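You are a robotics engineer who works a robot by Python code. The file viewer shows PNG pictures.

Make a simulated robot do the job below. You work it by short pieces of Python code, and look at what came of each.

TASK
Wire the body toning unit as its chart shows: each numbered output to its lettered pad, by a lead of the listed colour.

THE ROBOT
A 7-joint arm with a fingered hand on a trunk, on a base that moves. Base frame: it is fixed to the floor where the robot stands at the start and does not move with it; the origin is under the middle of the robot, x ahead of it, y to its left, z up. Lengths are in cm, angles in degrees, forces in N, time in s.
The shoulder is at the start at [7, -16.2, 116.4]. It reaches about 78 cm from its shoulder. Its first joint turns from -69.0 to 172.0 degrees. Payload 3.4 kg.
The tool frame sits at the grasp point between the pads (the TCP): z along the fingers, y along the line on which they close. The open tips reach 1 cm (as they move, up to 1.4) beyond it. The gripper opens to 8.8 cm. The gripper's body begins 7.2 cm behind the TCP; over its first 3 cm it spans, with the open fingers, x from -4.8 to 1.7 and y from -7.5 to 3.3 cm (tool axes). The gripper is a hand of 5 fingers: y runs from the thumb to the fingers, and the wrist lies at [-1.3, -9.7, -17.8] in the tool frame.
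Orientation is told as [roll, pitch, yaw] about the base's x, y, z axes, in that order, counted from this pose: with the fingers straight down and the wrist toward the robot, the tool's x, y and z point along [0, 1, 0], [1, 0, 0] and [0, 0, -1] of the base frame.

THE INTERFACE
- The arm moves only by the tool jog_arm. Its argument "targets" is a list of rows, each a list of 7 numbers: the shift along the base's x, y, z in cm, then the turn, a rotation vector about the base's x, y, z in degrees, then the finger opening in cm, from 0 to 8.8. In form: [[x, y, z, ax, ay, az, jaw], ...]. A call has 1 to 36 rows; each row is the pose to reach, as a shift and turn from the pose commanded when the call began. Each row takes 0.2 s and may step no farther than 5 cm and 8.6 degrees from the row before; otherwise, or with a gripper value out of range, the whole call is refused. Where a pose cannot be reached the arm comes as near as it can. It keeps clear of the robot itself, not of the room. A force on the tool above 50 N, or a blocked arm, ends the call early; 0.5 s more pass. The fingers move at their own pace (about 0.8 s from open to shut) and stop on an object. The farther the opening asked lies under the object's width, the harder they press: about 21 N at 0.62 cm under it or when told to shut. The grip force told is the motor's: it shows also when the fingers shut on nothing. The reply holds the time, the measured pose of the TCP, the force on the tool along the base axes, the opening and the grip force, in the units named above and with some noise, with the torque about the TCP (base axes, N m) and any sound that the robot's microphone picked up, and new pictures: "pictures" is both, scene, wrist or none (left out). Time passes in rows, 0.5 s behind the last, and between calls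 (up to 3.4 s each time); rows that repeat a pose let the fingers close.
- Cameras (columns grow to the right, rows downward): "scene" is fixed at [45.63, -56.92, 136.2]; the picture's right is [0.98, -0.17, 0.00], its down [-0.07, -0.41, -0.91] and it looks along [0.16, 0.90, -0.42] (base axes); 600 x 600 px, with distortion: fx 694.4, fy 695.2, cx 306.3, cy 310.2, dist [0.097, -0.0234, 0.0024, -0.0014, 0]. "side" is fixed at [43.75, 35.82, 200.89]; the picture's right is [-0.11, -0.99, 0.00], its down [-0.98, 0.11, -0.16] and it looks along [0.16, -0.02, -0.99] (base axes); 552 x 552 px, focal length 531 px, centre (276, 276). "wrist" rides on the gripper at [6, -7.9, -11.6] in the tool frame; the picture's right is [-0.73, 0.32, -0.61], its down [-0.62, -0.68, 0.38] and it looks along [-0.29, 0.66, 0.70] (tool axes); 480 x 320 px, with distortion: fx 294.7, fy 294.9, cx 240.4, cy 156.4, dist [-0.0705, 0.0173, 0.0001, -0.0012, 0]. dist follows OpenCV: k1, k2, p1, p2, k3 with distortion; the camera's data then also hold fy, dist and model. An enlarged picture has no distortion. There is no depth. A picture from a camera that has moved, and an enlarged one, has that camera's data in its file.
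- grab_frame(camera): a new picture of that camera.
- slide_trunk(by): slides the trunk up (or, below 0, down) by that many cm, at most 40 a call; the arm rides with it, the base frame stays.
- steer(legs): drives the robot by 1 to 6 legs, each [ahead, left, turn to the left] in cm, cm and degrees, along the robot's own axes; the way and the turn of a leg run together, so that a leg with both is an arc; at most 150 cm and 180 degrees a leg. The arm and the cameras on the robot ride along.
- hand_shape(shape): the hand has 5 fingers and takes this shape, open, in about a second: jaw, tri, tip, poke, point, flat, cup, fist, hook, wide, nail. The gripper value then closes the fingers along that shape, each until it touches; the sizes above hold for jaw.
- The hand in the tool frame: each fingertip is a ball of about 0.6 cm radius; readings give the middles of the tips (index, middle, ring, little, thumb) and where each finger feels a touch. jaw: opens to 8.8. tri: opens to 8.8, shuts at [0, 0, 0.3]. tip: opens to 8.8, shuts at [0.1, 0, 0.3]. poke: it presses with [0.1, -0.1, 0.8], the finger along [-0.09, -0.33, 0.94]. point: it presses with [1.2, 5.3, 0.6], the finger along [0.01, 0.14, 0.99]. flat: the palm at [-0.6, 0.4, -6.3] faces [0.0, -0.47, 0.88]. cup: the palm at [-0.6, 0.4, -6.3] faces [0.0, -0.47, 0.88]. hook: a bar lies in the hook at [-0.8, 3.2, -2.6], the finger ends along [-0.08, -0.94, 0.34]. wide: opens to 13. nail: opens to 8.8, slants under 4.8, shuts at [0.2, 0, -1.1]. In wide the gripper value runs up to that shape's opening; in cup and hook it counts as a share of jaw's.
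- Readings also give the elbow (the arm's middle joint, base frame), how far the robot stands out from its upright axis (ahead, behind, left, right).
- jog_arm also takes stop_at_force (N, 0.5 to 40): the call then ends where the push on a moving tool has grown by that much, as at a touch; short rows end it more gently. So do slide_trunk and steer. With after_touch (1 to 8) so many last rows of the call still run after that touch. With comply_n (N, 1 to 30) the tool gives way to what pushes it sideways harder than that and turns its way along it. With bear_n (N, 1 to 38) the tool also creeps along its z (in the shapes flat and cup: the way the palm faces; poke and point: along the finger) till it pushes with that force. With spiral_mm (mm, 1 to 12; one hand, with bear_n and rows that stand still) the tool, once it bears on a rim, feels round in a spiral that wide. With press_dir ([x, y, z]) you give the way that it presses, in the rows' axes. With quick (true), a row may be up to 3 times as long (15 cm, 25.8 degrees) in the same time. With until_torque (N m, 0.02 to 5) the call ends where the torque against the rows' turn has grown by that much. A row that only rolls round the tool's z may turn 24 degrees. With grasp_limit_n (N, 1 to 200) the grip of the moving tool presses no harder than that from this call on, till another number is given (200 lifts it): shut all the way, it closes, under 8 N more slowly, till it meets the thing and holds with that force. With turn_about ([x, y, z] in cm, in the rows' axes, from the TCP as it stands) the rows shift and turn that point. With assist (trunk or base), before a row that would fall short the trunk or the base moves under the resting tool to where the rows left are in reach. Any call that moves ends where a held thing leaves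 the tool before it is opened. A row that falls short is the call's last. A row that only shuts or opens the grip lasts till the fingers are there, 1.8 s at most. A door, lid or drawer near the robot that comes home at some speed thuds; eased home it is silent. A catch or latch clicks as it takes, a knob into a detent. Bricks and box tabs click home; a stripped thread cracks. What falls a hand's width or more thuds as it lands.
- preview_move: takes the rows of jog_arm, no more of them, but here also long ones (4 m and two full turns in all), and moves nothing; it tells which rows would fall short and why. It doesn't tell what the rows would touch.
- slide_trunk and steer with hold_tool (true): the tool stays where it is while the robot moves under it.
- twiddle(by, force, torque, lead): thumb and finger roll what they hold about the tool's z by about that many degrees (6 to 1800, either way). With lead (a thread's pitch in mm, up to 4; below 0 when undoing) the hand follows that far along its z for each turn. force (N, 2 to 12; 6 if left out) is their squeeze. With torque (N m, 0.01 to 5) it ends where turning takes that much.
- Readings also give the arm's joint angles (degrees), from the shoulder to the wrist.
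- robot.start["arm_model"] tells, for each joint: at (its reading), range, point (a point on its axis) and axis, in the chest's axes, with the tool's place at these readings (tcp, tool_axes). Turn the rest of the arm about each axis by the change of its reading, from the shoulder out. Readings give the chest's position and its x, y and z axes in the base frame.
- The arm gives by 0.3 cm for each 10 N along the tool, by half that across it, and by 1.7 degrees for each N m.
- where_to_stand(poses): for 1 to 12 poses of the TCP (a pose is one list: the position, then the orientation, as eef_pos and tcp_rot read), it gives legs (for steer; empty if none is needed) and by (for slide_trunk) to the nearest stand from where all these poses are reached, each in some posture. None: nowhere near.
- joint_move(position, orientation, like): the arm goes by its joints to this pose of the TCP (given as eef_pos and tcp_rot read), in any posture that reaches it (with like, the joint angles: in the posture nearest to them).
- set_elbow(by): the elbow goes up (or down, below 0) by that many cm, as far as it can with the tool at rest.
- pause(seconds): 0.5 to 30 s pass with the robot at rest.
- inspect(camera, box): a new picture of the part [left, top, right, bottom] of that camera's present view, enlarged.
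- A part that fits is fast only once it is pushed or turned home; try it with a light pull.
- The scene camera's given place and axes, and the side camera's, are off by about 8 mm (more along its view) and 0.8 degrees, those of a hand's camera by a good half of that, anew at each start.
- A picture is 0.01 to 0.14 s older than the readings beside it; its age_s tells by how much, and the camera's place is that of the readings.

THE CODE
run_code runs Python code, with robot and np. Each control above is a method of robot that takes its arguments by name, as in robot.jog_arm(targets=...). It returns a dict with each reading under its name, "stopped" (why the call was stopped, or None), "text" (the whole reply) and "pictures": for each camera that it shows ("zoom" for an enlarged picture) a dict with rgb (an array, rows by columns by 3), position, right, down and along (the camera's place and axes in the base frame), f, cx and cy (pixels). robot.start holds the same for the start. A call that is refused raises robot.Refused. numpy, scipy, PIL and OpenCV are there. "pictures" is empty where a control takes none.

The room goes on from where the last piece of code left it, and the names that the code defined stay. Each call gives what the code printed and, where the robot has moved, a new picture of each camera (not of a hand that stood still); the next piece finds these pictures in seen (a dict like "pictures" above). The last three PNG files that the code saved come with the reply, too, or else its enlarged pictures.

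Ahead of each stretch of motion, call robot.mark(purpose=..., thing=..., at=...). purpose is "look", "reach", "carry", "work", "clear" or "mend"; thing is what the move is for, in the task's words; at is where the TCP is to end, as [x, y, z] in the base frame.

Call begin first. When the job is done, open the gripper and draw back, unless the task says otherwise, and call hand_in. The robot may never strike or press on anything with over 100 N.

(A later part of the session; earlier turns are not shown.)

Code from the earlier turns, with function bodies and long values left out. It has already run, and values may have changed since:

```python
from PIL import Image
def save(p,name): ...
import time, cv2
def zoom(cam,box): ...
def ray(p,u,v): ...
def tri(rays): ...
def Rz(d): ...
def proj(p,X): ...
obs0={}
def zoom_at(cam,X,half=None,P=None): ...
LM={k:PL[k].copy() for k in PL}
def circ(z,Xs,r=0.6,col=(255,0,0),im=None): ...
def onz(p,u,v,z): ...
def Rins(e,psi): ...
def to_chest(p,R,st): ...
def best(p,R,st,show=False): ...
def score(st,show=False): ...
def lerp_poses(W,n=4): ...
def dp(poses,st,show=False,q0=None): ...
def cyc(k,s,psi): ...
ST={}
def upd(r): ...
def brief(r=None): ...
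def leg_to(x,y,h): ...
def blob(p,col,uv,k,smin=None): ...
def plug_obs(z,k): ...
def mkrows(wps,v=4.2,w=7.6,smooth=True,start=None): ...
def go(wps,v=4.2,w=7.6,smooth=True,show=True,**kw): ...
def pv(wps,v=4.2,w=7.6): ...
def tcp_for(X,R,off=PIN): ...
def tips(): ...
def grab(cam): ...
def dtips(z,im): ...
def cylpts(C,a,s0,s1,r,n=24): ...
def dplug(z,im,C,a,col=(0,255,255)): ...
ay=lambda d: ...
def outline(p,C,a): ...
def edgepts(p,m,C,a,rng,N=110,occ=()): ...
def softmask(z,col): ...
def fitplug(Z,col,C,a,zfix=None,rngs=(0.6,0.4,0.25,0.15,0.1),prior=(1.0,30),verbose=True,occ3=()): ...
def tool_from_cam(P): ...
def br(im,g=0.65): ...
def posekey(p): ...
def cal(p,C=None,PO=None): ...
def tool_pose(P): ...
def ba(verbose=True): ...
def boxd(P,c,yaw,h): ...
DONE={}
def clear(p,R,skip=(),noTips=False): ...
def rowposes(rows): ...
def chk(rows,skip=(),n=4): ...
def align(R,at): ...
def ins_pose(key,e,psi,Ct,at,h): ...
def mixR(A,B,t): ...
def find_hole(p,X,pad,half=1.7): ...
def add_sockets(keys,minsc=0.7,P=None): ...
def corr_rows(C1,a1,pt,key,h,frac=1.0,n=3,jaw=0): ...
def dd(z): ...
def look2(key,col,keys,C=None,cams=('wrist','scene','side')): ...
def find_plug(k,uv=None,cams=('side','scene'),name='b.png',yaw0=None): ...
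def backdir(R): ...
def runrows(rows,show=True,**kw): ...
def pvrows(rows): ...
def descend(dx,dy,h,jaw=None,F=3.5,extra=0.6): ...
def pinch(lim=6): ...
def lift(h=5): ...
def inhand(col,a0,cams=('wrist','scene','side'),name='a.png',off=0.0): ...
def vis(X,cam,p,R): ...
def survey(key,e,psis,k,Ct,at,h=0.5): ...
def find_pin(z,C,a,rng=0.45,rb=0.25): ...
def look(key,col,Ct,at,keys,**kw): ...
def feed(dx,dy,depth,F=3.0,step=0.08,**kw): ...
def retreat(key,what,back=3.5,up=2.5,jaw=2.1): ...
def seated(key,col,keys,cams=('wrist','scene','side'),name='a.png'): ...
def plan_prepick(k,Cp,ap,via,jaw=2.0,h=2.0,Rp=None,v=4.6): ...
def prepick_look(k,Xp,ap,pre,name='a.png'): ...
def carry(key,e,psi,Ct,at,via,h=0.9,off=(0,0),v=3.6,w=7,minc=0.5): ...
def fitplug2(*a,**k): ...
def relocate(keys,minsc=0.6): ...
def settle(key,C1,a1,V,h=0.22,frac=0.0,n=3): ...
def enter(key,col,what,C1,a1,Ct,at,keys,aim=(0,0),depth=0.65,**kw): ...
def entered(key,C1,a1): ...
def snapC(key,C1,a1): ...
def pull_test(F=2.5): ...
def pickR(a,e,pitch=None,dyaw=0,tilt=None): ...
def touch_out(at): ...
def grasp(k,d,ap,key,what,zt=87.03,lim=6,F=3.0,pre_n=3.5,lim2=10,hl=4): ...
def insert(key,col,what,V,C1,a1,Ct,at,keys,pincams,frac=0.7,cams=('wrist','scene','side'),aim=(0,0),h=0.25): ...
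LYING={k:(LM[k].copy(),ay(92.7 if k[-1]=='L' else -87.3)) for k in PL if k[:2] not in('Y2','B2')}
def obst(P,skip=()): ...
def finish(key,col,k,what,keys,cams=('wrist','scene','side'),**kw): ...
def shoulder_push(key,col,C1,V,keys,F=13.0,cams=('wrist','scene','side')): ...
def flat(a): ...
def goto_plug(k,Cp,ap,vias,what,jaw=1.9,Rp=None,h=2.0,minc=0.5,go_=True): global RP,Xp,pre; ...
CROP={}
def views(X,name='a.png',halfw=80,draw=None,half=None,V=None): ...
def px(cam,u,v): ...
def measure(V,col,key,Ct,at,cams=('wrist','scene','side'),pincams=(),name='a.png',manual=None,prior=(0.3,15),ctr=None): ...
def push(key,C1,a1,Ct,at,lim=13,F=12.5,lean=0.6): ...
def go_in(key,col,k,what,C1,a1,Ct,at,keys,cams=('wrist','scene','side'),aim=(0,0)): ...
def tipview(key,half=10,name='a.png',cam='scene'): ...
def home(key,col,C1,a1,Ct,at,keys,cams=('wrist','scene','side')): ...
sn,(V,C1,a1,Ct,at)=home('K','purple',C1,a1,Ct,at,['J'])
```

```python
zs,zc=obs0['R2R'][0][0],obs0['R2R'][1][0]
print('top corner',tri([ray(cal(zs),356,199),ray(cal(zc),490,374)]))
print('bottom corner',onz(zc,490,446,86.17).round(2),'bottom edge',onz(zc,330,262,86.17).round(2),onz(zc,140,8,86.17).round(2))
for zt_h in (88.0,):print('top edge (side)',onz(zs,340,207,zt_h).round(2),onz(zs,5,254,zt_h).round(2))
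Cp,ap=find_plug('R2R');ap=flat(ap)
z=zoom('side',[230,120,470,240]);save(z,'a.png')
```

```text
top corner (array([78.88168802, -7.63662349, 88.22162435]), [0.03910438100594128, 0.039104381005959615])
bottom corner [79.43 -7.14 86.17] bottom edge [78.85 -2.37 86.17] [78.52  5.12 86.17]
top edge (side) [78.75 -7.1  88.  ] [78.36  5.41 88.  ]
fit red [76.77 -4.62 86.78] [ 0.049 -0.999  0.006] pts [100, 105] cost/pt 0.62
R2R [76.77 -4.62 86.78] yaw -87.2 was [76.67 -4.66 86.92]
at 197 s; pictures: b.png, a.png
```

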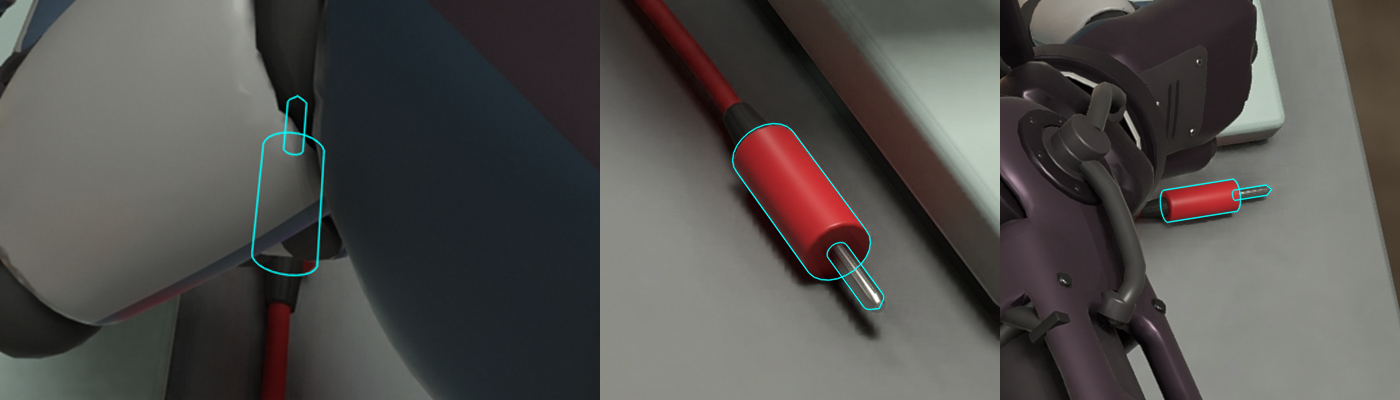

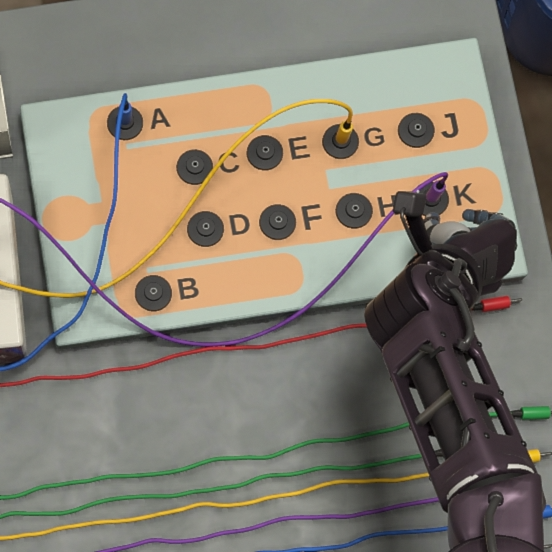

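```python
LYING.pop('R2R');ZT=86.17
Rw=pickR(ap,'R',pitch=1.5);ex=Rz(2.8)@np.array([1,0,0.]);IT=np.array([0.0,4.95,0.23])
Xi_goal=np.r_[Cp[:2],87.2]+ex*1.05;pw=Xi_goal-Rw@IT;pre=pw+[0,0,2.0]
wp=[(np.array([79,-2,96.5]),mixR(ST['R'],Rw,0.35),4.0),(pre+[0,0.5,4.5],Rw,8.8),(pre,Rw,8.8,2.0)]
rows=mkrows(wp,v=4.2);c=chk(rows)
if c>0.5 and pvrows(rows):
    robot.mark(purpose='reach',thing='red lead, plug for pad D',at=pw.round(1).tolist())
    runrows(rows)
    V=views(Xi_goal+[0,0,1],name=None);pt,Rt=tool_from_cam(V['wrist']);pm=(pt+ST['p'])/2;F=np.array(ST['r']['fingertips']);Xi=pm+Rt@F[0];print(Xi.round(2),Xi_goal.round(2),pt.round(2))
    views(Xi_goal+[0,0,1],V=V,draw=lambda z,im:dplug(z,circ(z,[Xi],.57,im=im),Cp,ap));print(CROP)
```

```text
clearance [(2.4, 'table', 'tTip', 19), (3.16, 'board', 'iPIP', 19), (3.4, 'plugK', 'tTip', 0), (4.69, 'G2R', 'tIP', 19)]
20 rows ok
t 201.8 pos [72.82, -4.77, 89.32] rot [-52.4, 1.6, 2.8] F [-1.3, -0.5, 0.1] T [-0.02, -0.02, 0.02] gap 7.87 grip 0.1 stop None
   tips [-0.05, 4.59, 0.31] [-0.01, -5.04, 0.1] q [72.0, 102.3, -110.2, 86.4, 15.7, -46.0, 47.9] elbow [41.5, 7.19, 116.97] base [15.6, 46.05, 30.3] chest 116.82
   >> joints allow a turn about the tool's z of: [50.0, -100.0]
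[77.56 -4.78 89.07] [77.81 -4.57 87.2 ] [73.11 -4.72 89.39]
{'scene': array([105, 106]), 'side': array([78, 79])}
at 205 s; pictures: scene, wrist, side, a.png
```

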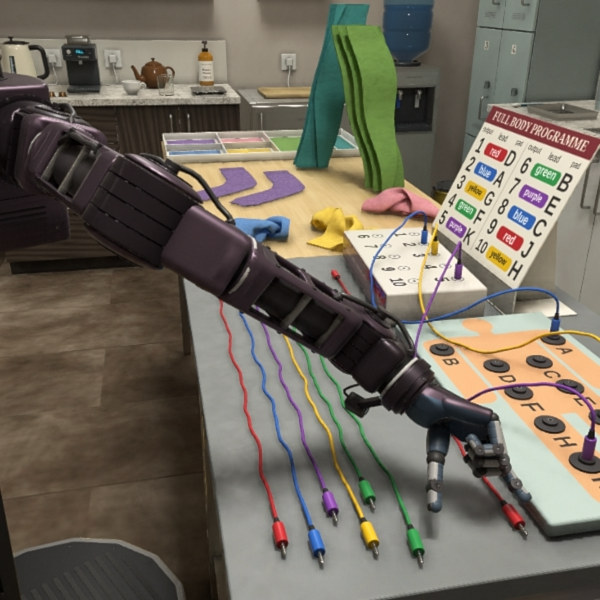

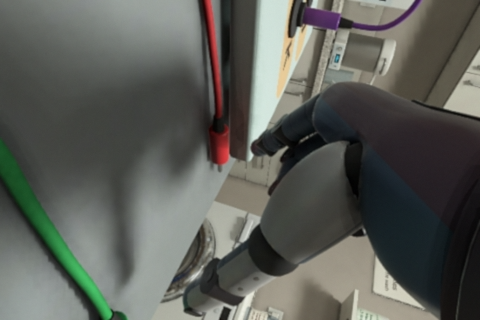

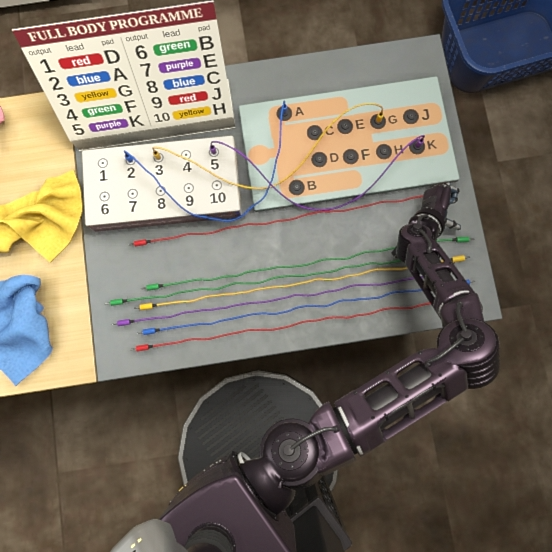

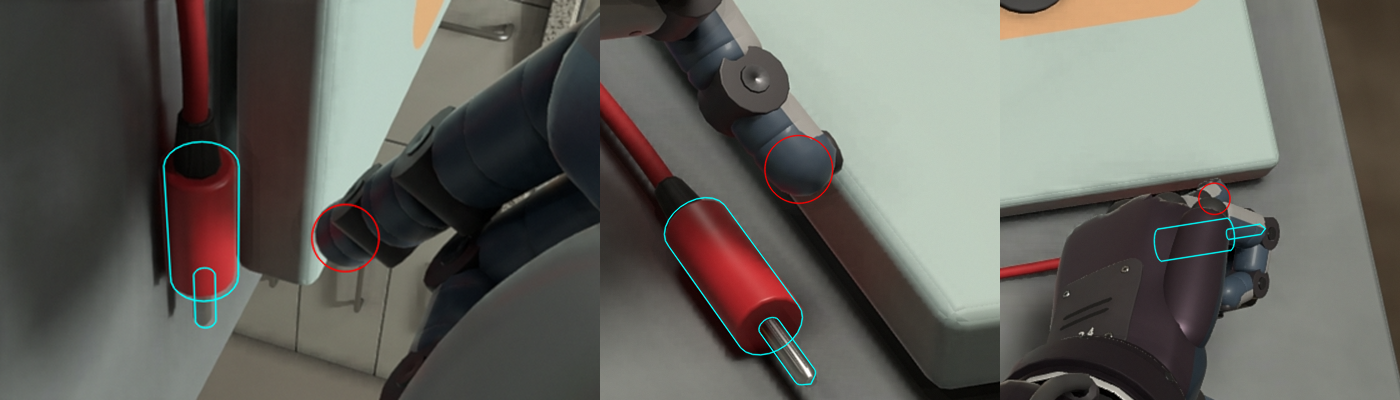

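```python
V=views(Xi_goal+[0,0,1],name=None);pt,Rt=tool_from_cam(V['wrist']);pm=(pt+ST['p'])/2;Xi=pm+Rt@IT;print(Xi.round(2),Xi_goal.round(2),pt.round(2))
views(Xi_goal+[0,0,1],V=V,draw=lambda z,im:dplug(z,circ(z,[Xi],.57,im=im),Cp,ap));print(CROP)
```

```text
[77.91 -4.67 89.07] [77.81 -4.57 87.2 ] [73.11 -4.72 89.39]
{'scene': array([105, 106]), 'side': array([78, 79])}
at 209 s; pictures: a.png
```

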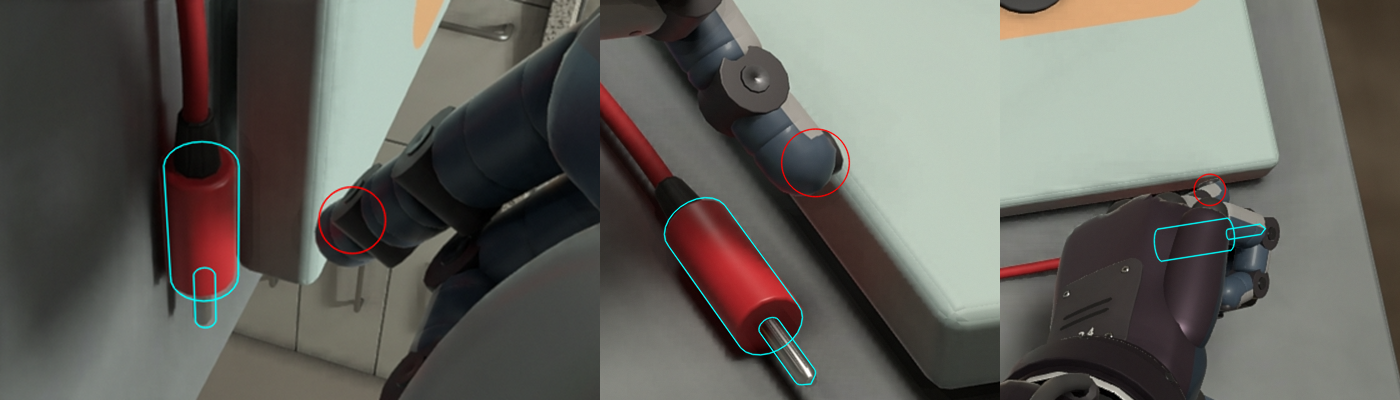

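```python
r=runrows([[0.15*min(1,i/2),0.2*min(1,i/2),-1.95*i/6,0,0,0,8.1] for i in range(1,7)],stop_at_force=3.0)
F=np.array(r['fingertips']);print((ST['p']+ST['R']@F[0]).round(2))
views(Xi_goal,name='b.png',draw=dtips)
if r['stopped'] is None:
    rv=Rz(2.8)@np.array([0,-2.5,0]);rows=[]
    for t in np.arange(1,7)/6:
        rows.append(list(ex*1.2*t+[0,0,-0.05*t])+list(rv*t)+[8.1-5.9*t])
    runrows(rows+[rows[-1]]);views(ST['p'],draw=dtips)
```

```text
t 212.7 pos [73.22, -4.51, 87.27] rot [-52.4, 1.6, 2.8] F [-0.3, -0.1, 0.2] T [-0.03, -0.04, 0.05] gap 8.02 grip 0.0 stop None
   tips [-0.05, 4.59, 0.31] [0.02, -4.73, 0.21] q [71.1, 99.4, -113.4, 83.7, 13.5, -45.0, 53.3] elbow [42.85, 7.88, 116.43] base [15.6, 46.05, 30.3] chest 116.82
   >> joints allow a turn about the tool's z of: [50.0, -100.0]
[77.81 -4.56 86.99]
t 214.6 pos [74.39, -4.44, 87.45] rot [-52.1, -0.7, 2.8] F [0.1, 0.2, -1.0] T [0.0, -0.03, -0.02] gap 2.28 grip 0.1 stop None
   tips [0.01, 1.62, 0.27] [0.0, -1.61, 0.2] q [71.3, 97.9, -114.0, 81.7, 11.5, -44.3, 57.0] elbow [43.72, 7.96, 116.36] base [15.6, 46.05, 30.3] chest 116.82
   >> joints allow a turn about the tool's z of: [60.0, -20.0]
at 215 s; pictures: scene, wrist, side, b.png, a.png
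```

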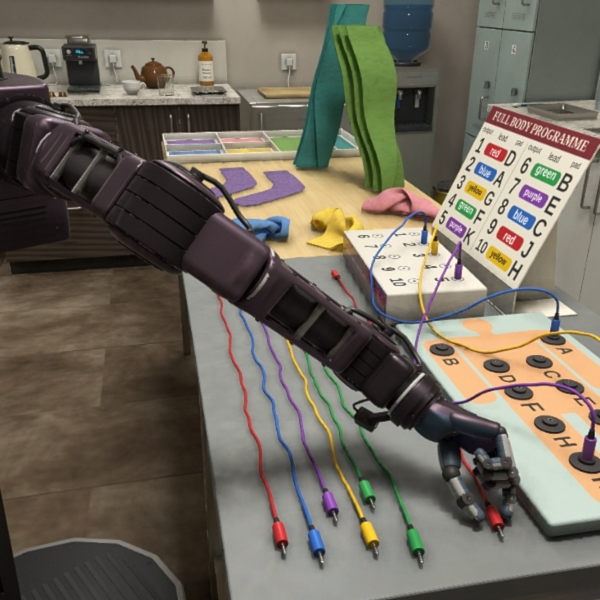

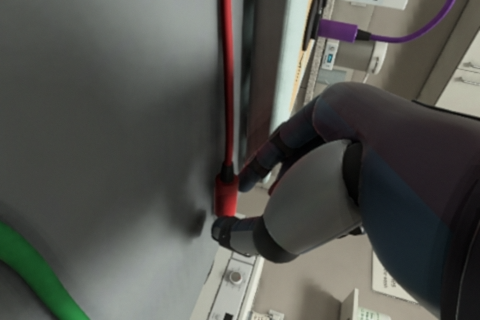

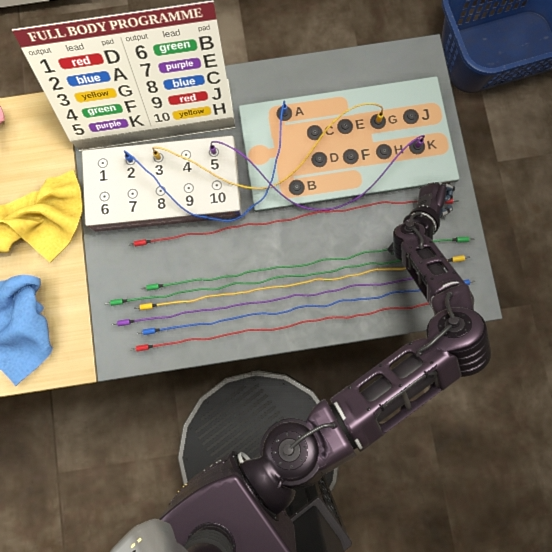

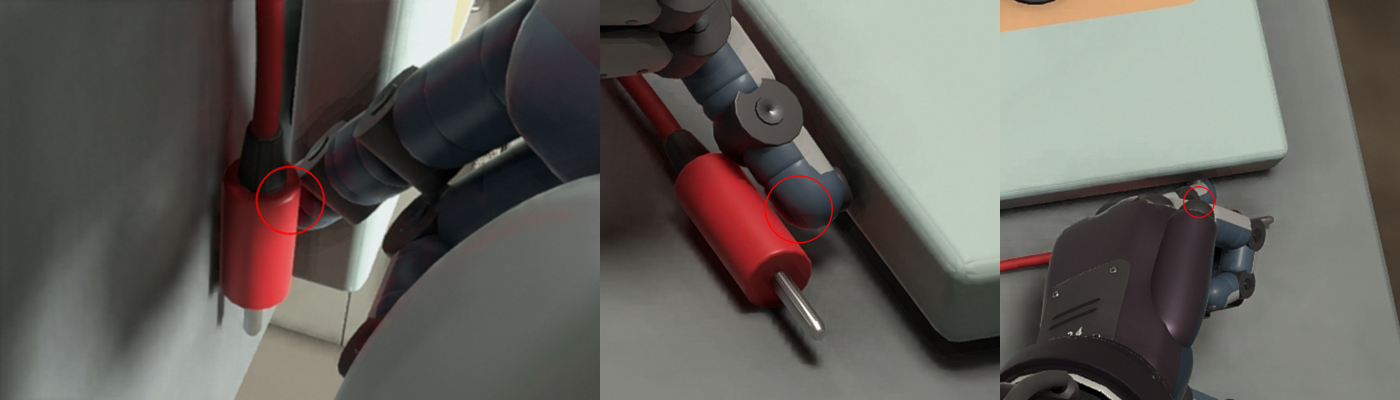

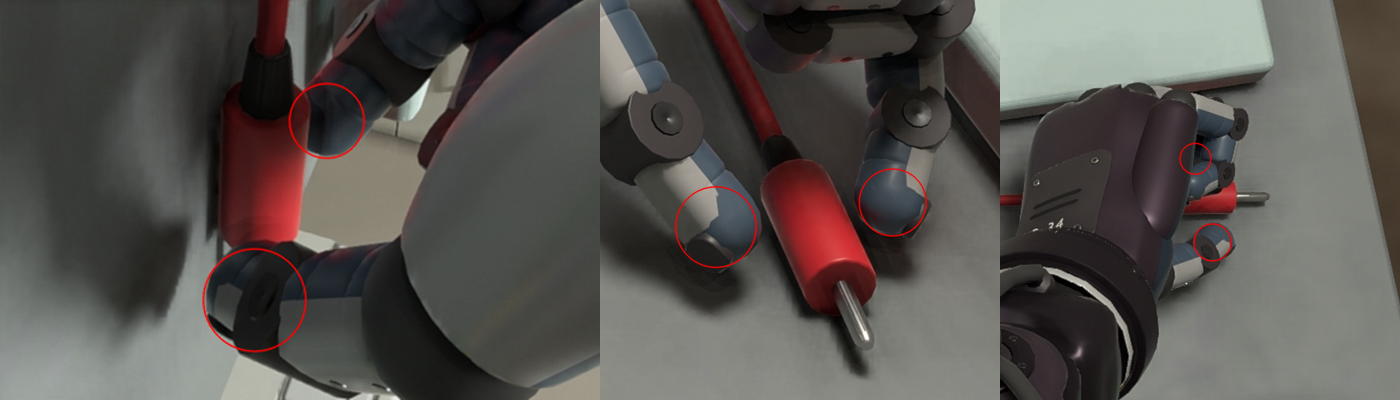

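```python
V=views(ST['p'],name=None);Cp,ap=fitplug([V['scene'],V['side']],'red',[74.7,-4.7,86.78],ay(-95),prior=(0.3,5),rngs=(0.4,0.25,0.12));ap=flat(ap);print(np.degrees(np.arctan2(ap[1],ap[0])))
pt,Rt=tool_from_cam(V['wrist']);pm=(pt+ST['p'])/2;d=tcp_for(Cp,ST['R'])-pm;print(d.round(2));d[0]=min(d[0],0.2)
o=grasp('R2R',d,ap,'D','red lead, plug for pad D',zt=86.9)
if o:
    Ct,at=o;survey('D','R',range(-100,11,15),'R2R',Ct,at)
```

```text
fit red [74.73 -4.58 86.78] [-0.13  -0.991  0.037] pts [103, 45] cost/pt 0.7
-97.49127210737099
[ 0.27  0.03 -0.47]
t 216.8 pos [74.61, -4.26, 86.89] rot [-52.2, -0.8, 2.9] F [-0.2, -1.0, 1.5] T [-0.04, 0.04, 0.0] gap 2.35 grip 0.1 stop stopped in row 8: the force on the tool changed by as much as was asked; the commanded pose now lies on the row's line, as far along as the tool got
   tips [0.02, 1.85, 0.27] [-0.1, -1.82, 0.26] q [70.7, 96.6, -114.8, 80.6, 11.0, -44.0, 58.7] elbow [44.4, 8.47, 115.85] base [15.6, 46.05, 30.3] chest 116.82
   >> touch: [-, -, -, -, [0.27, -1.99, 0.97]]
   >> joints allow a turn about the tool's z of: [70.0, -20.0]
   >> stopped in row 8: the force on the tool changed by as much as was asked; the commanded pose now lies on the row's line, as far along as the tool got
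t 218.1 pos [74.65, -4.23, 86.9] rot [-52.2, -0.9, 2.9] F [1.1, -0.1, 3.5] T [-0.03, -0.02, 0.02] gap 0.75 grip 6.0 stop None
   tips [0.0, 1.15, 0.38] [0.02, -0.9, 0.12] q [70.7, 96.5, -115.0, 80.4, 10.7, -44.0, 59.2] elbow [44.4, 8.47, 115.85] base [15.6, 46.05, 30.3] chest 116.82
   >> mean force: [0.57, 0.44, 3.4]
   >> touch: [[0.07, 1.01, 0.7], -, -, -, [-0.05, -0.49, 0.37]]
   >> joints allow a turn about the tool's z of: [70.0, -20.0]
span 2.07 touch out 0.38
t 219.7 pos [74.46, -4.23, 90.65] rot [-52.1, -1.0, 2.9] F [-0.2, 0.3, -1.2] T [-0.01, -0.02, -0.02] gap 0.47 grip 4.0 stop None
   tips [-0.06, 1.06, 0.44] [-0.08, -0.95, 0.36] q [71.7, 101.8, -107.3, 85.6, 15.7, -46.1, 47.8] elbow [42.09, 7.36, 117.41] base [15.6, 46.05, 30.3] chest 116.8
   >> touch: [[0.06, 0.71, 0.37], -, -, -, [-0.15, -0.53, 0.26]]
   >> joints allow a turn about the tool's z of: [50.0, -100.0]
touch out -0.07
fit red [74.61 -4.55 90.62] [-0.041 -0.996  0.078] pts [49, 80, 44] cost/pt 0.91
in hand [-0.1   0.08  0.34] [-0.671 -0.091  0.736] phi -42.3 along -0.02 out -0.06 span 2.01
-100 margin -8 scene tip/base 1.69 0.59 side tip/top 0.03 0.73 [(2.18, 'board', 'lPIP'), (3.84, 'padB', 'lDIP')]
-85 margin 3 scene tip/base 1.58 0.54 side tip/top 0.31 0.73 [(2.18, 'board', 'lPIP'), (4.21, 'table', 'lPIP')]
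-70 margin 9 scene tip/base 0.84 0.23 side tip/top 0.32 0.73 [(2.18, 'board', 'lPIP'), (3.74, 'padF', 'mPIP')]
-55 margin 27 scene tip/base 0.48 -0.55 side tip/top -0.02 0.73 [(2.18, 'board', 'lPIP'), (2.94, 'padF', 'rPIP')]
-40 margin 41 scene tip/base -0.3 -0.66 side tip/top -0.36 0.73 [(2.18, 'board', 'lPIP'), (2.42, 'padF', 'rPIP')]
-25 margin 41 scene tip/base -0.02 -0.19 side tip/top -0.59 0.73 [(1.59, 'padF', 'lPIP'), (2.18, 'board', 'lPIP')]
-10 margin 38 scene tip/base 0.81 0.09 side tip/top -0.62 0.73 [(1.44, 'padF', 'lPIP'), (2.18, 'board', 'lPIP')]
5 margin 25 scene tip/base 1.01 0.18 side tip/top -0.34 0.73 [(1.73, 'padF', 'lDIP'), (2.18, 'board', 'lPIP')]
at 220 s; pictures: scene, wrist, side, a.png
```

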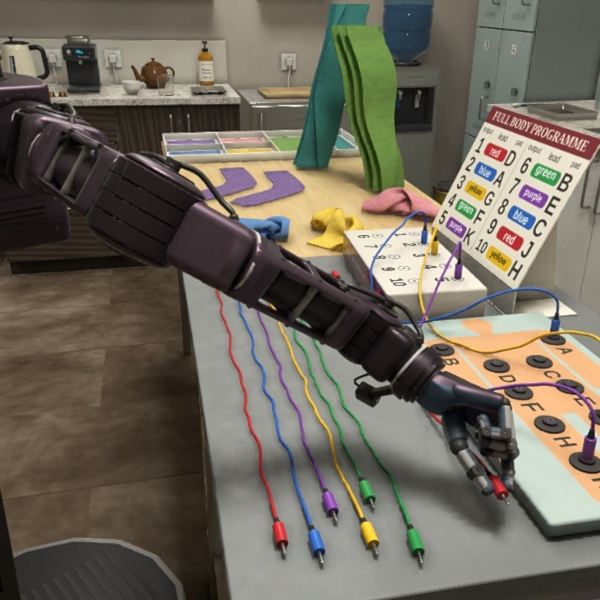

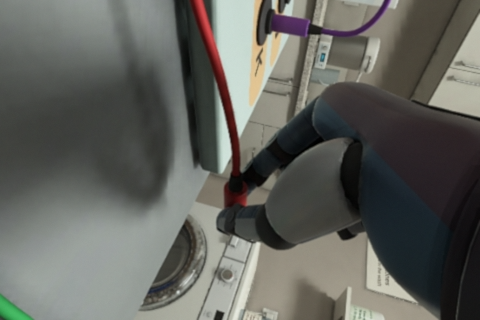

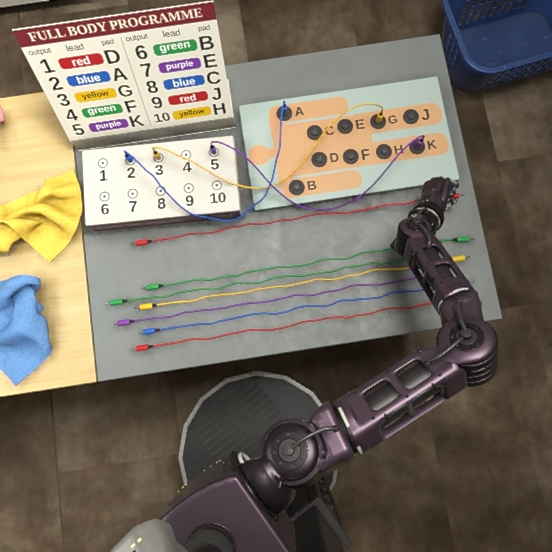

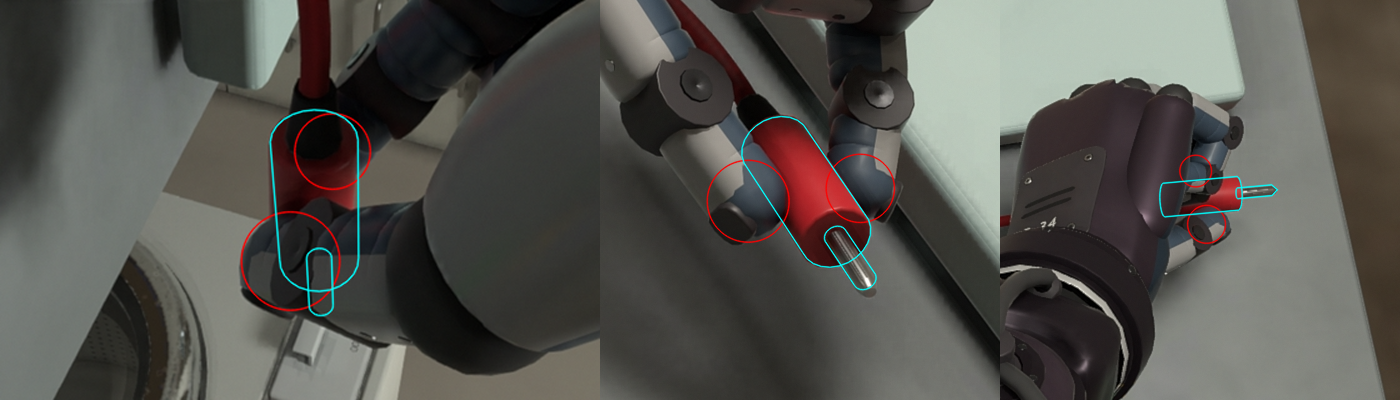

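```python
import inspect as _i, time
print(ST['p'],DONE)
print(LYING.keys())
from PIL import Image
a=robot.grab_frame(camera='scene')['pictures']['scene']['rgb']; b=robot.grab_frame(camera='side')['pictures']['side']['rgb']
im=Image.new('RGB',(1152,600)); im.paste(Image.fromarray(a),(0,0)); im.paste(Image.fromarray(b),(600,0)); im.save('now.png')
```

```text
[74.46 -4.23 90.65] {'3': 'Y2', 'G': 'Y2', 'A': 'B2', '2': 'B2', '5': 'P2', 'K': 'P2'}
dict_keys(['R1L', 'R1R', 'B1L', 'B1R', 'P1L', 'P1R', 'Y1L', 'Y1R', 'G1L', 'G1R', 'G2L', 'G2R', 'R2L'])
at 220 s; pictures: now.png
```

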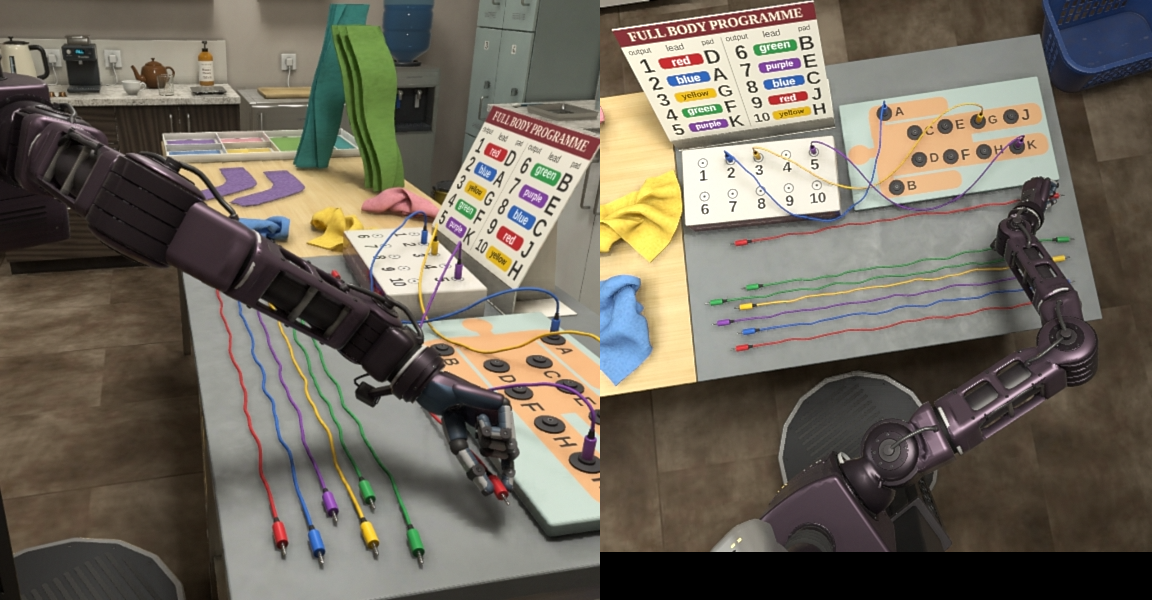

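```python
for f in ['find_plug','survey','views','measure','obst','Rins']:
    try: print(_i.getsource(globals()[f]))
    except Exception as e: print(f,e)
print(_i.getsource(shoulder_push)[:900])
survey('D','R',[10,-10,-25,-40,-55,-70],'R2R',Ct,at)
```

```text
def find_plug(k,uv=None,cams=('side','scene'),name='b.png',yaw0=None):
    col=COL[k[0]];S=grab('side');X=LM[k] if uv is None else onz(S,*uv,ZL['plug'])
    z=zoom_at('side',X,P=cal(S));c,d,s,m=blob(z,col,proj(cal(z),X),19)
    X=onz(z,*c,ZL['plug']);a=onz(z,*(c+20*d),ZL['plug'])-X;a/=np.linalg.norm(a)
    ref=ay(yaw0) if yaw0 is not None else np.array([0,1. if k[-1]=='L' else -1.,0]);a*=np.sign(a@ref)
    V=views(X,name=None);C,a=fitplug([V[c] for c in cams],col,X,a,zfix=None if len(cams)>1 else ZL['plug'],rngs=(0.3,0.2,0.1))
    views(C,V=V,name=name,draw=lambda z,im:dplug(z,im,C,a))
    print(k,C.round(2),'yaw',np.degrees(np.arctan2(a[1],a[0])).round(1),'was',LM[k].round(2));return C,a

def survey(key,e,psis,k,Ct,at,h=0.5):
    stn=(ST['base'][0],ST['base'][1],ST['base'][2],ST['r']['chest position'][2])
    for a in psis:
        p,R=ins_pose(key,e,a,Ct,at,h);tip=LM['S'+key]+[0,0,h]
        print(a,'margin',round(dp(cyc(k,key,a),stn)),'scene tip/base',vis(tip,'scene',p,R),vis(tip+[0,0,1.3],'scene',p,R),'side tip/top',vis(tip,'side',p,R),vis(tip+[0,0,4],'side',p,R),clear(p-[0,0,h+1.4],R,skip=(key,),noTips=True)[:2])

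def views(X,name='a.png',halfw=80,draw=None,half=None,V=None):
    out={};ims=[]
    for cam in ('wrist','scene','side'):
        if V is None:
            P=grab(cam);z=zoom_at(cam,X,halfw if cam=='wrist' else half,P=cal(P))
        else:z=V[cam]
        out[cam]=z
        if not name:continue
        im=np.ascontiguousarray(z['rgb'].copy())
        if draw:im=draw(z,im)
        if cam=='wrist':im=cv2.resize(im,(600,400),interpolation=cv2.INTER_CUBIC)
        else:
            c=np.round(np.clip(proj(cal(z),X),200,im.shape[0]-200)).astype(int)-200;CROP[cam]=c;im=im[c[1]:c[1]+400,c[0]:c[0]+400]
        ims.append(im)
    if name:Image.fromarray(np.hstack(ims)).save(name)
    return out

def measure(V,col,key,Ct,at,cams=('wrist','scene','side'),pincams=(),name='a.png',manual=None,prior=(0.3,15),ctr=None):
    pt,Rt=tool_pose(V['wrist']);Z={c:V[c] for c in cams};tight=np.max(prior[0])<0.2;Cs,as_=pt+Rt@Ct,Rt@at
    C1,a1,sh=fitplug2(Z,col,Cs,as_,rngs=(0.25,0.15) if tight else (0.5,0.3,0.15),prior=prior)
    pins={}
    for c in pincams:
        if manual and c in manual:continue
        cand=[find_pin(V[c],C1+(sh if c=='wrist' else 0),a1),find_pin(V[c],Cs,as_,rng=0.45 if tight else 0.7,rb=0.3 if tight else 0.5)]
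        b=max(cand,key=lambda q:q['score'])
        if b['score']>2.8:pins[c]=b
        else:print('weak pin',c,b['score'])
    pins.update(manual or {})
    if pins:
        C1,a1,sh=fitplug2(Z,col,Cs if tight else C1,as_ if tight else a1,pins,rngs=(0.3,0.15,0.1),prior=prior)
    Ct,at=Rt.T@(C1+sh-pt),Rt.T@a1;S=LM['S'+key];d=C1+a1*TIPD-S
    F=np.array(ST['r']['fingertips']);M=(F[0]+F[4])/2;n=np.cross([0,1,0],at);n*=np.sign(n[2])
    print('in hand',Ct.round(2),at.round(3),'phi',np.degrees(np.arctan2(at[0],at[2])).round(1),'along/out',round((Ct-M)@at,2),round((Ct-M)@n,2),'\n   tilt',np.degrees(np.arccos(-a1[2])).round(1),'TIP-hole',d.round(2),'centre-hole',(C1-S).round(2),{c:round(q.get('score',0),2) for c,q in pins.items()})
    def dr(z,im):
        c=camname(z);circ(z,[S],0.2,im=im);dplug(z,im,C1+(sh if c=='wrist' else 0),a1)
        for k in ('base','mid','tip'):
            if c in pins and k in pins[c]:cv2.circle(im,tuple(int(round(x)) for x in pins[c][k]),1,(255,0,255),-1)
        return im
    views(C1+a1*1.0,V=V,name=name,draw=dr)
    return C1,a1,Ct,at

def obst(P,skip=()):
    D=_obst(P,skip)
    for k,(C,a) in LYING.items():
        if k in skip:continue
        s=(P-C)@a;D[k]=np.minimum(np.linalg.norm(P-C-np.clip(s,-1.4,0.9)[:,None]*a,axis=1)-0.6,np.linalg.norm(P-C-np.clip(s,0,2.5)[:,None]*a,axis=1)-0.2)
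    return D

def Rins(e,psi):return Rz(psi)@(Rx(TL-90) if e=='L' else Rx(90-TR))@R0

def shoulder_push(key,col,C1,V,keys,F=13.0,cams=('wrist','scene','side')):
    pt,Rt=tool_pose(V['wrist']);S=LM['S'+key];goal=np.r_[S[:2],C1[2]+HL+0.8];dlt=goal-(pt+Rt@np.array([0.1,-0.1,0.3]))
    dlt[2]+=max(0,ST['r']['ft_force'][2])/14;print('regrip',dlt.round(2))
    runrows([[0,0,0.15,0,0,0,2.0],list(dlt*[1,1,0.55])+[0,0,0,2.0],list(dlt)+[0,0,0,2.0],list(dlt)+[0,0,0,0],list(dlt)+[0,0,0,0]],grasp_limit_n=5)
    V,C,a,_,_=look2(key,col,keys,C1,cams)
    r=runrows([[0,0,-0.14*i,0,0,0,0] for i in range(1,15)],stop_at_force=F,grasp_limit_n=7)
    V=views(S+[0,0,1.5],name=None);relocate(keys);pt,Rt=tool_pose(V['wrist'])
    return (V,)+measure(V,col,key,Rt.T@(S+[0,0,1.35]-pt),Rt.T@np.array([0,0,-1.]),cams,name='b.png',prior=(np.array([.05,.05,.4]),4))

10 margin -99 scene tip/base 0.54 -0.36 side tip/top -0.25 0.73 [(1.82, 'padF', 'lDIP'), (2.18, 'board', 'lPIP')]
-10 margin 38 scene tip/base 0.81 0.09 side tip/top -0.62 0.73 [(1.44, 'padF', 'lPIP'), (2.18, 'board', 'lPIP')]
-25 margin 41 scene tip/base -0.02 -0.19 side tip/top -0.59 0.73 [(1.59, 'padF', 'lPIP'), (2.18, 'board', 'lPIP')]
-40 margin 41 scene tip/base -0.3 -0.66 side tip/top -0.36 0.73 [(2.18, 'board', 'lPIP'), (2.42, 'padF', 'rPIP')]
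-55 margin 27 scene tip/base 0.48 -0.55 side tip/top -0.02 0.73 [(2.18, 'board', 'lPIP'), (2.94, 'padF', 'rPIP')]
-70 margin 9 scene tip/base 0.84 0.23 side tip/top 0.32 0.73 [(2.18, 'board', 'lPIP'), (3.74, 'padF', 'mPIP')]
at 220 s; pictures: none, as the robot has not moved
```

```python
z1=robot.inspect(camera='scene',box=[370,250,600,480])['pictures']['zoom']['rgb']; z2=robot.inspect(camera='side',box=[200,60,460,320])['pictures']['zoom']['rgb']
print(z1.shape,z2.shape)
Image.fromarray(np.hstack([cv2.resize(z1,(700,700)),cv2.resize(z2,(700,700))])).save('a.png')
```

```text
(600, 600, 3) (552, 552, 3)
at 220 s; pictures: a.png
```

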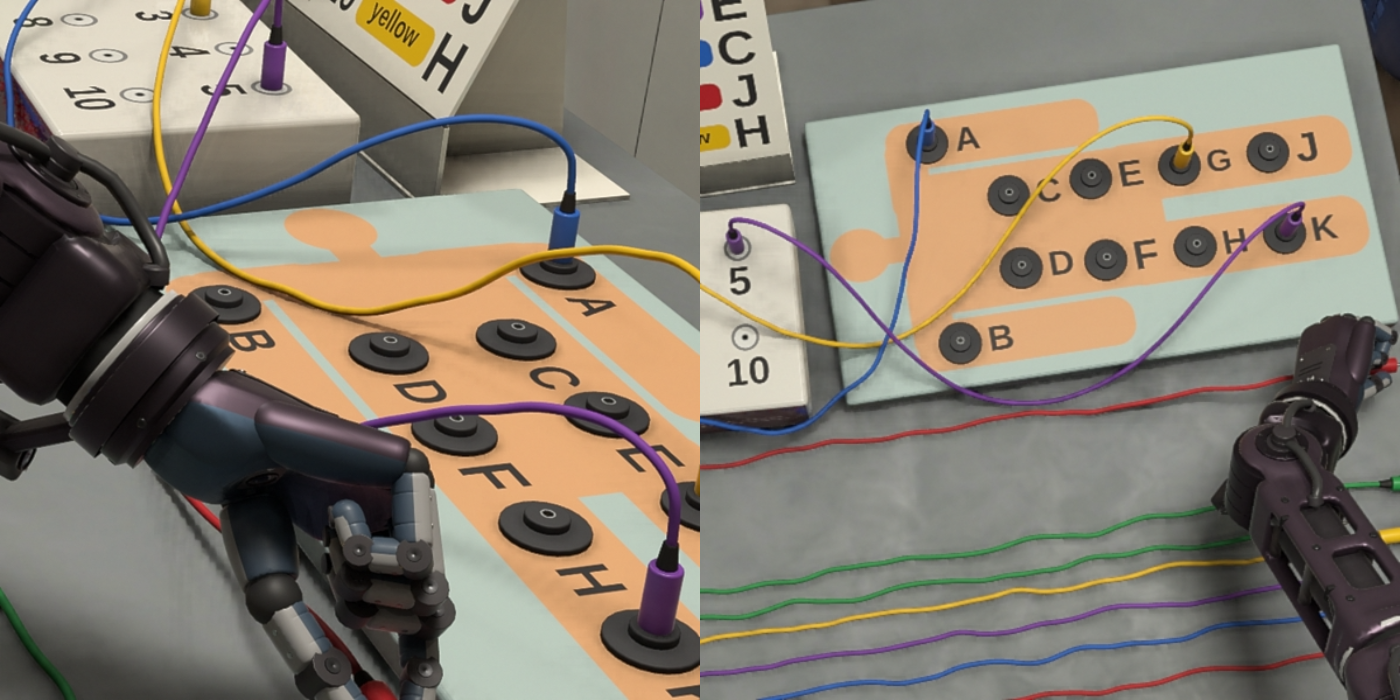

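```python
what='red lead plug to pad D'
if carry('D','R',-68,Ct,at,[((75.5,1,97.5),0.2),((80,13,99.5),0.65)],h=0.9):
    V,C1,a1,Ct,at=look('D','red',Ct,at,['SF','SC','SE','SB'],pincams=('scene',))
```

```text
clearance [(3.9, 'board', 'tTip', 18), (5.2, 'padF', 'rPIP', 18), (5.52, 'table', 'tTip', 0), (6.08, 'padC', 'iTip', 18)]
19 rows ok
t 224.5 pos [86.69, 22.27, 93.12] rot [42.2, -5.3, -68.2] F [0.5, -0.7, -0.2] T [0.01, -0.01, 0.0] gap 0.47 grip 4.6 stop None
   tips [-0.06, 1.06, 0.44] [0.08, -0.99, 0.28] q [81.0, 81.0, -104.4, 93.0, 22.8, -63.2, 153.9] elbow [51.12, 13.34, 115.04] base [15.6, 46.05, 30.3] chest 116.89
   >> touch: [[-0.03, 0.69, 0.32], -, -, -, [0.0, -0.55, 0.27]]
   >> joints allow a turn about the tool's z of: [80.0, -80.0]
Traceback (most recent call last):
  File "code50", line 61, in look
    V=views(ST['p']+ST['R']@(Ct+at*1.0),name=None);relocate(keys)
                                                   ~~~~~~~~^^^^^^
  File "code58", line 8, in relocate
    n0=len(OBS);_rel(keys,minsc);n=len(OBS)-n0;SV['s']=[0.13,0.07,0.035][min(n,2)]
                ~~~~^^^^^^^^^^^^
  File "code35", line 16, in relocate
    P0=grab('wrist');k0=posekey(P0);POFF.pop(k0,None);n0=len(OBS);add_sockets(keys,minsc,P0);O=OBS[n0:]
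                                                                  ~~~~~~~~~~~^^^^^^^^^^^^^^^
  File "code34", line 27, in add_sockets
    X=LM['S'+k];u=proj(P,X);d=(X-P['position'])@P['along']
      ~~^^^^^^^
KeyError: 'SSF'
at 225 s; pictures: scene, wrist, side, 959_zoom.png, 961_zoom.png, 963_zoom.png
```

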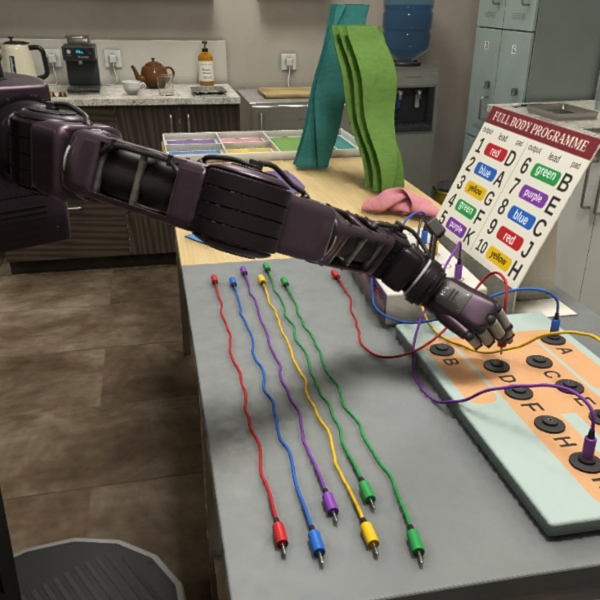

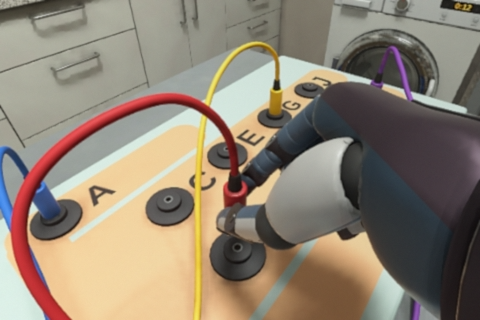

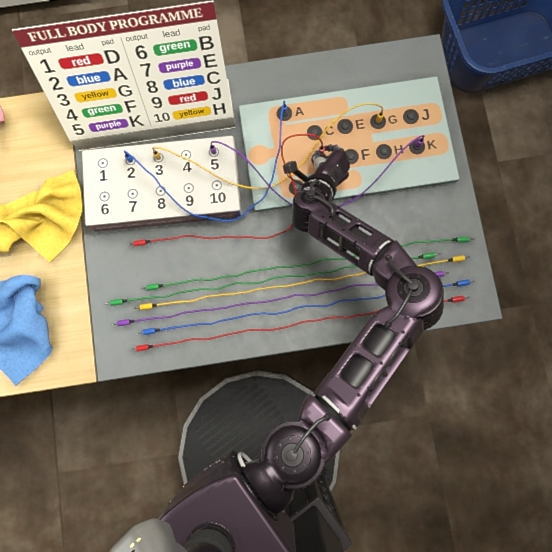

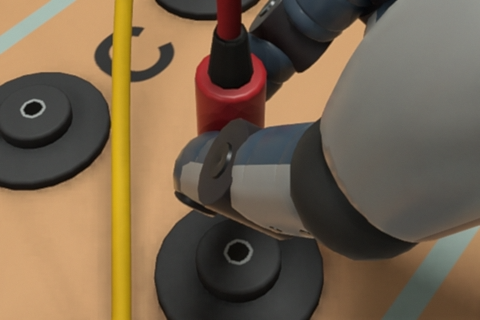

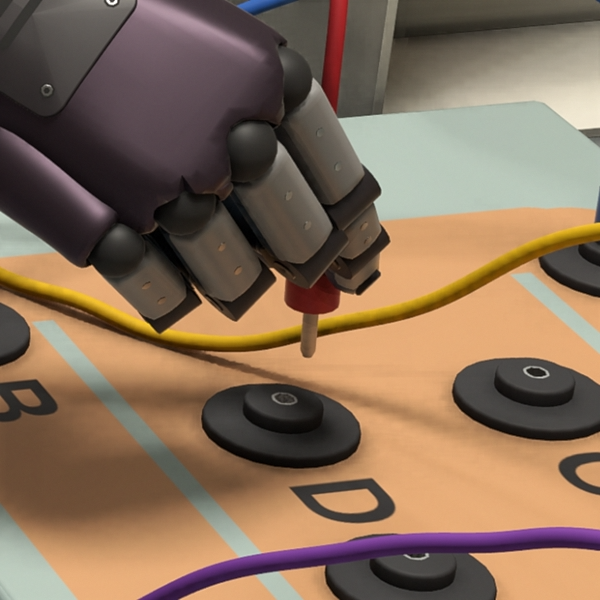

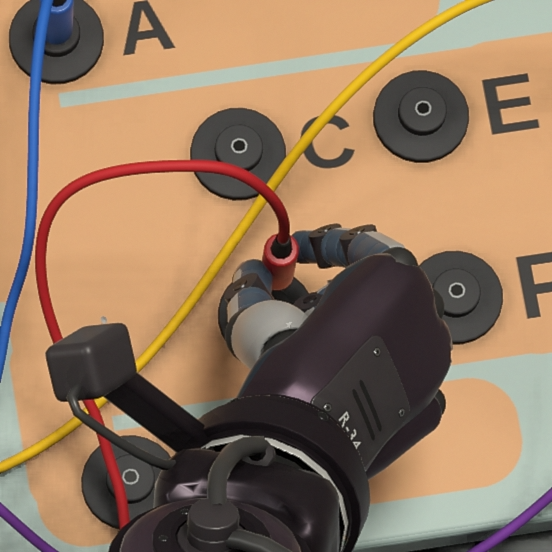

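```python
keys=['D','C','E']
V,C1,a1,Ct,at=look('D','red',Ct,at,keys,pincams=('scene',))
```

```text
D 0.73 [-0.1  -0.03]; C 0.84 [-0.13 -0.05]; E 0.61 [-0.08 -0.06]; 
wrist offset [ 0.05  0.08  0.09  0.   -0.02 -0.02] cost 1.0
fit pts [51, 35, 84] cost 9.4 wrist shift [ 0.    0.02 -0.01] tip sd [0.026 0.037 0.021]
fit pts [51, 34, 84] cost 12.1 wrist shift [ 0.01  0.02 -0.01] tip sd [0.015 0.027 0.018]
in hand [0.   0.06 0.32] [-0.643 -0.058  0.763] phi -40.1 along/out -0.03 -0.03 
   tilt 2.9 TIP-hole [ 0.31 -0.22  1.17] centre-hole [ 0.18 -0.17  3.86] {'scene': 4.77}
at 225 s; pictures: a.png
```

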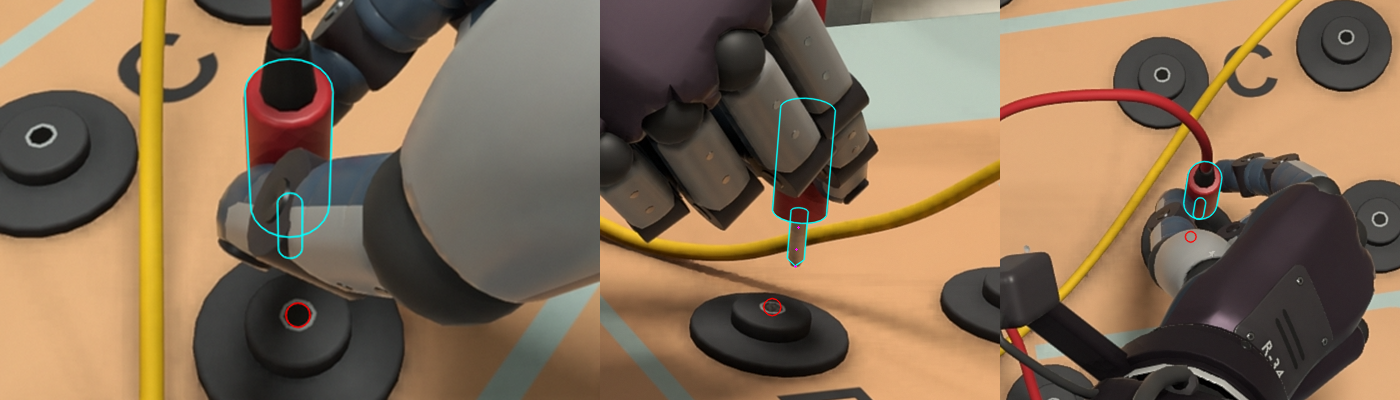

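```python
sn,(V,C1,a1,Ct,at)=insert('D','red',what,V,C1,a1,Ct,at,keys,('scene',))
print(sn)
```

```text
t 226.4 pos [86.47, 22.44, 92.07] rot [42.2, -5.3, -68.1] F [1.2, -0.5, 0.3] T [0.03, 0.03, 0.01] gap 0.47 grip 4.2 stop None
   tips [-0.06, 1.06, 0.44] [0.08, -0.99, 0.28] q [79.6, 80.5, -104.7, 93.2, 21.6, -63.2, 155.9] elbow [51.53, 13.7, 114.75] base [15.6, 46.05, 30.3] chest 116.89
   >> touch: [[0.04, 0.64, 0.25], -, -, -, [0.01, -0.51, 0.29]]
   >> joints allow a turn about the tool's z of: [70.0, -80.0]
D 0.26 [0.26 1.02]; C 0.84 [-0.1  -0.13]; E 0.32 [-0.05 -0.17]; 
wrist offset [ 0.12  0.    0.1  -0.   -0.02  0.01] cost 0.8
fit pts [49, 35, 87] cost 11.7 wrist shift [ 0.03  0.06 -0.02] tip sd [0.026 0.033 0.02 ]
fit pts [49, 34, 86] cost 13.7 wrist shift [ 0.03  0.06 -0.02] tip sd [0.015 0.024 0.018]
in hand [ 0.05 -0.04  0.19] [-0.653 -0.05   0.755] phi -40.8 along/out -0.15 -0.09 
   tilt 2.9 TIP-hole [-0.05 -0.06  0.2 ] centre-hole [-0.15  0.03  2.89] {'scene': 5.14}
t 229.5 pos [86.42, 22.65, 91.5] rot [42.2, -5.3, -67.9] F [-0.1, -0.3, 4.0] T [-0.03, -0.03, 0.03] gap 0.42 grip 8.1 stop None
   tips [0.11, 1.2, 0.31] [0.0, -0.9, 0.3] q [78.6, 79.9, -104.9, 92.4, 21.0, -62.7, 157.2] elbow [51.54, 13.86, 114.64] base [15.6, 46.05, 30.3] chest 116.89
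   >> touch: [[0.09, 0.64, 0.38], -, -, -, [-0.03, -0.47, 0.32]]
   >> joints allow a turn about the tool's z of: [70.0, -80.0]
D 0.25 [-0.22  0.18]; C 0.84 [ 0.06 -0.05]; E 0.34 [-0.42  0.04]; 
wrist offset [-0.01 -0.07  0.02 -0.01 -0.   -0.01] cost 0.2
fit pts [50, 32, 89] cost 10.8 wrist shift [ 0.01  0.05 -0.02] tip sd [0.025 0.029 0.021]
in hand [0.06 0.06 0.25] [-0.671 -0.042  0.74 ] phi -42.2 along/out -0.04 -0.03 
   tilt 3.0 TIP-hole [-0.07 -0.05 -0.4 ] centre-hole [-0.12  0.08  2.29] {}
lean [ 0.08 -0.11] depth 1.86
t 232.7 pos [86.5, 22.53, 90.36] rot [42.5, -5.4, -68.1] F [0.5, 1.0, 5.0] T [0.0, -0.01, 0.01] gap 0.42 grip 13.1 stop stopped in row 12: the force on the tool changed by as much as was asked; the commanded pose now lies on the row's line, as far along as the tool got
   tips [0.03, 0.97, 0.37] [0.05, -0.89, 0.33] q [76.6, 79.0, -104.9, 90.9, 19.8, -61.4, 159.3] elbow [51.78, 13.93, 114.05] base [15.6, 46.05, 30.3] chest 116.76
   >> touch: [[0.15, 0.65, 0.46], -, -, -, [-0.05, -0.5, 0.34]]
   >> joints allow a turn about the tool's z of: [70.0, -80.0]
   >> heard: snap
   >> stopped in row 12: the force on the tool changed by as much as was asked; the commanded pose now lies on the row's line, as far along as the tool got
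SNAP True
True
at 233 s; pictures: scene, wrist, side, a.png, b.png
```

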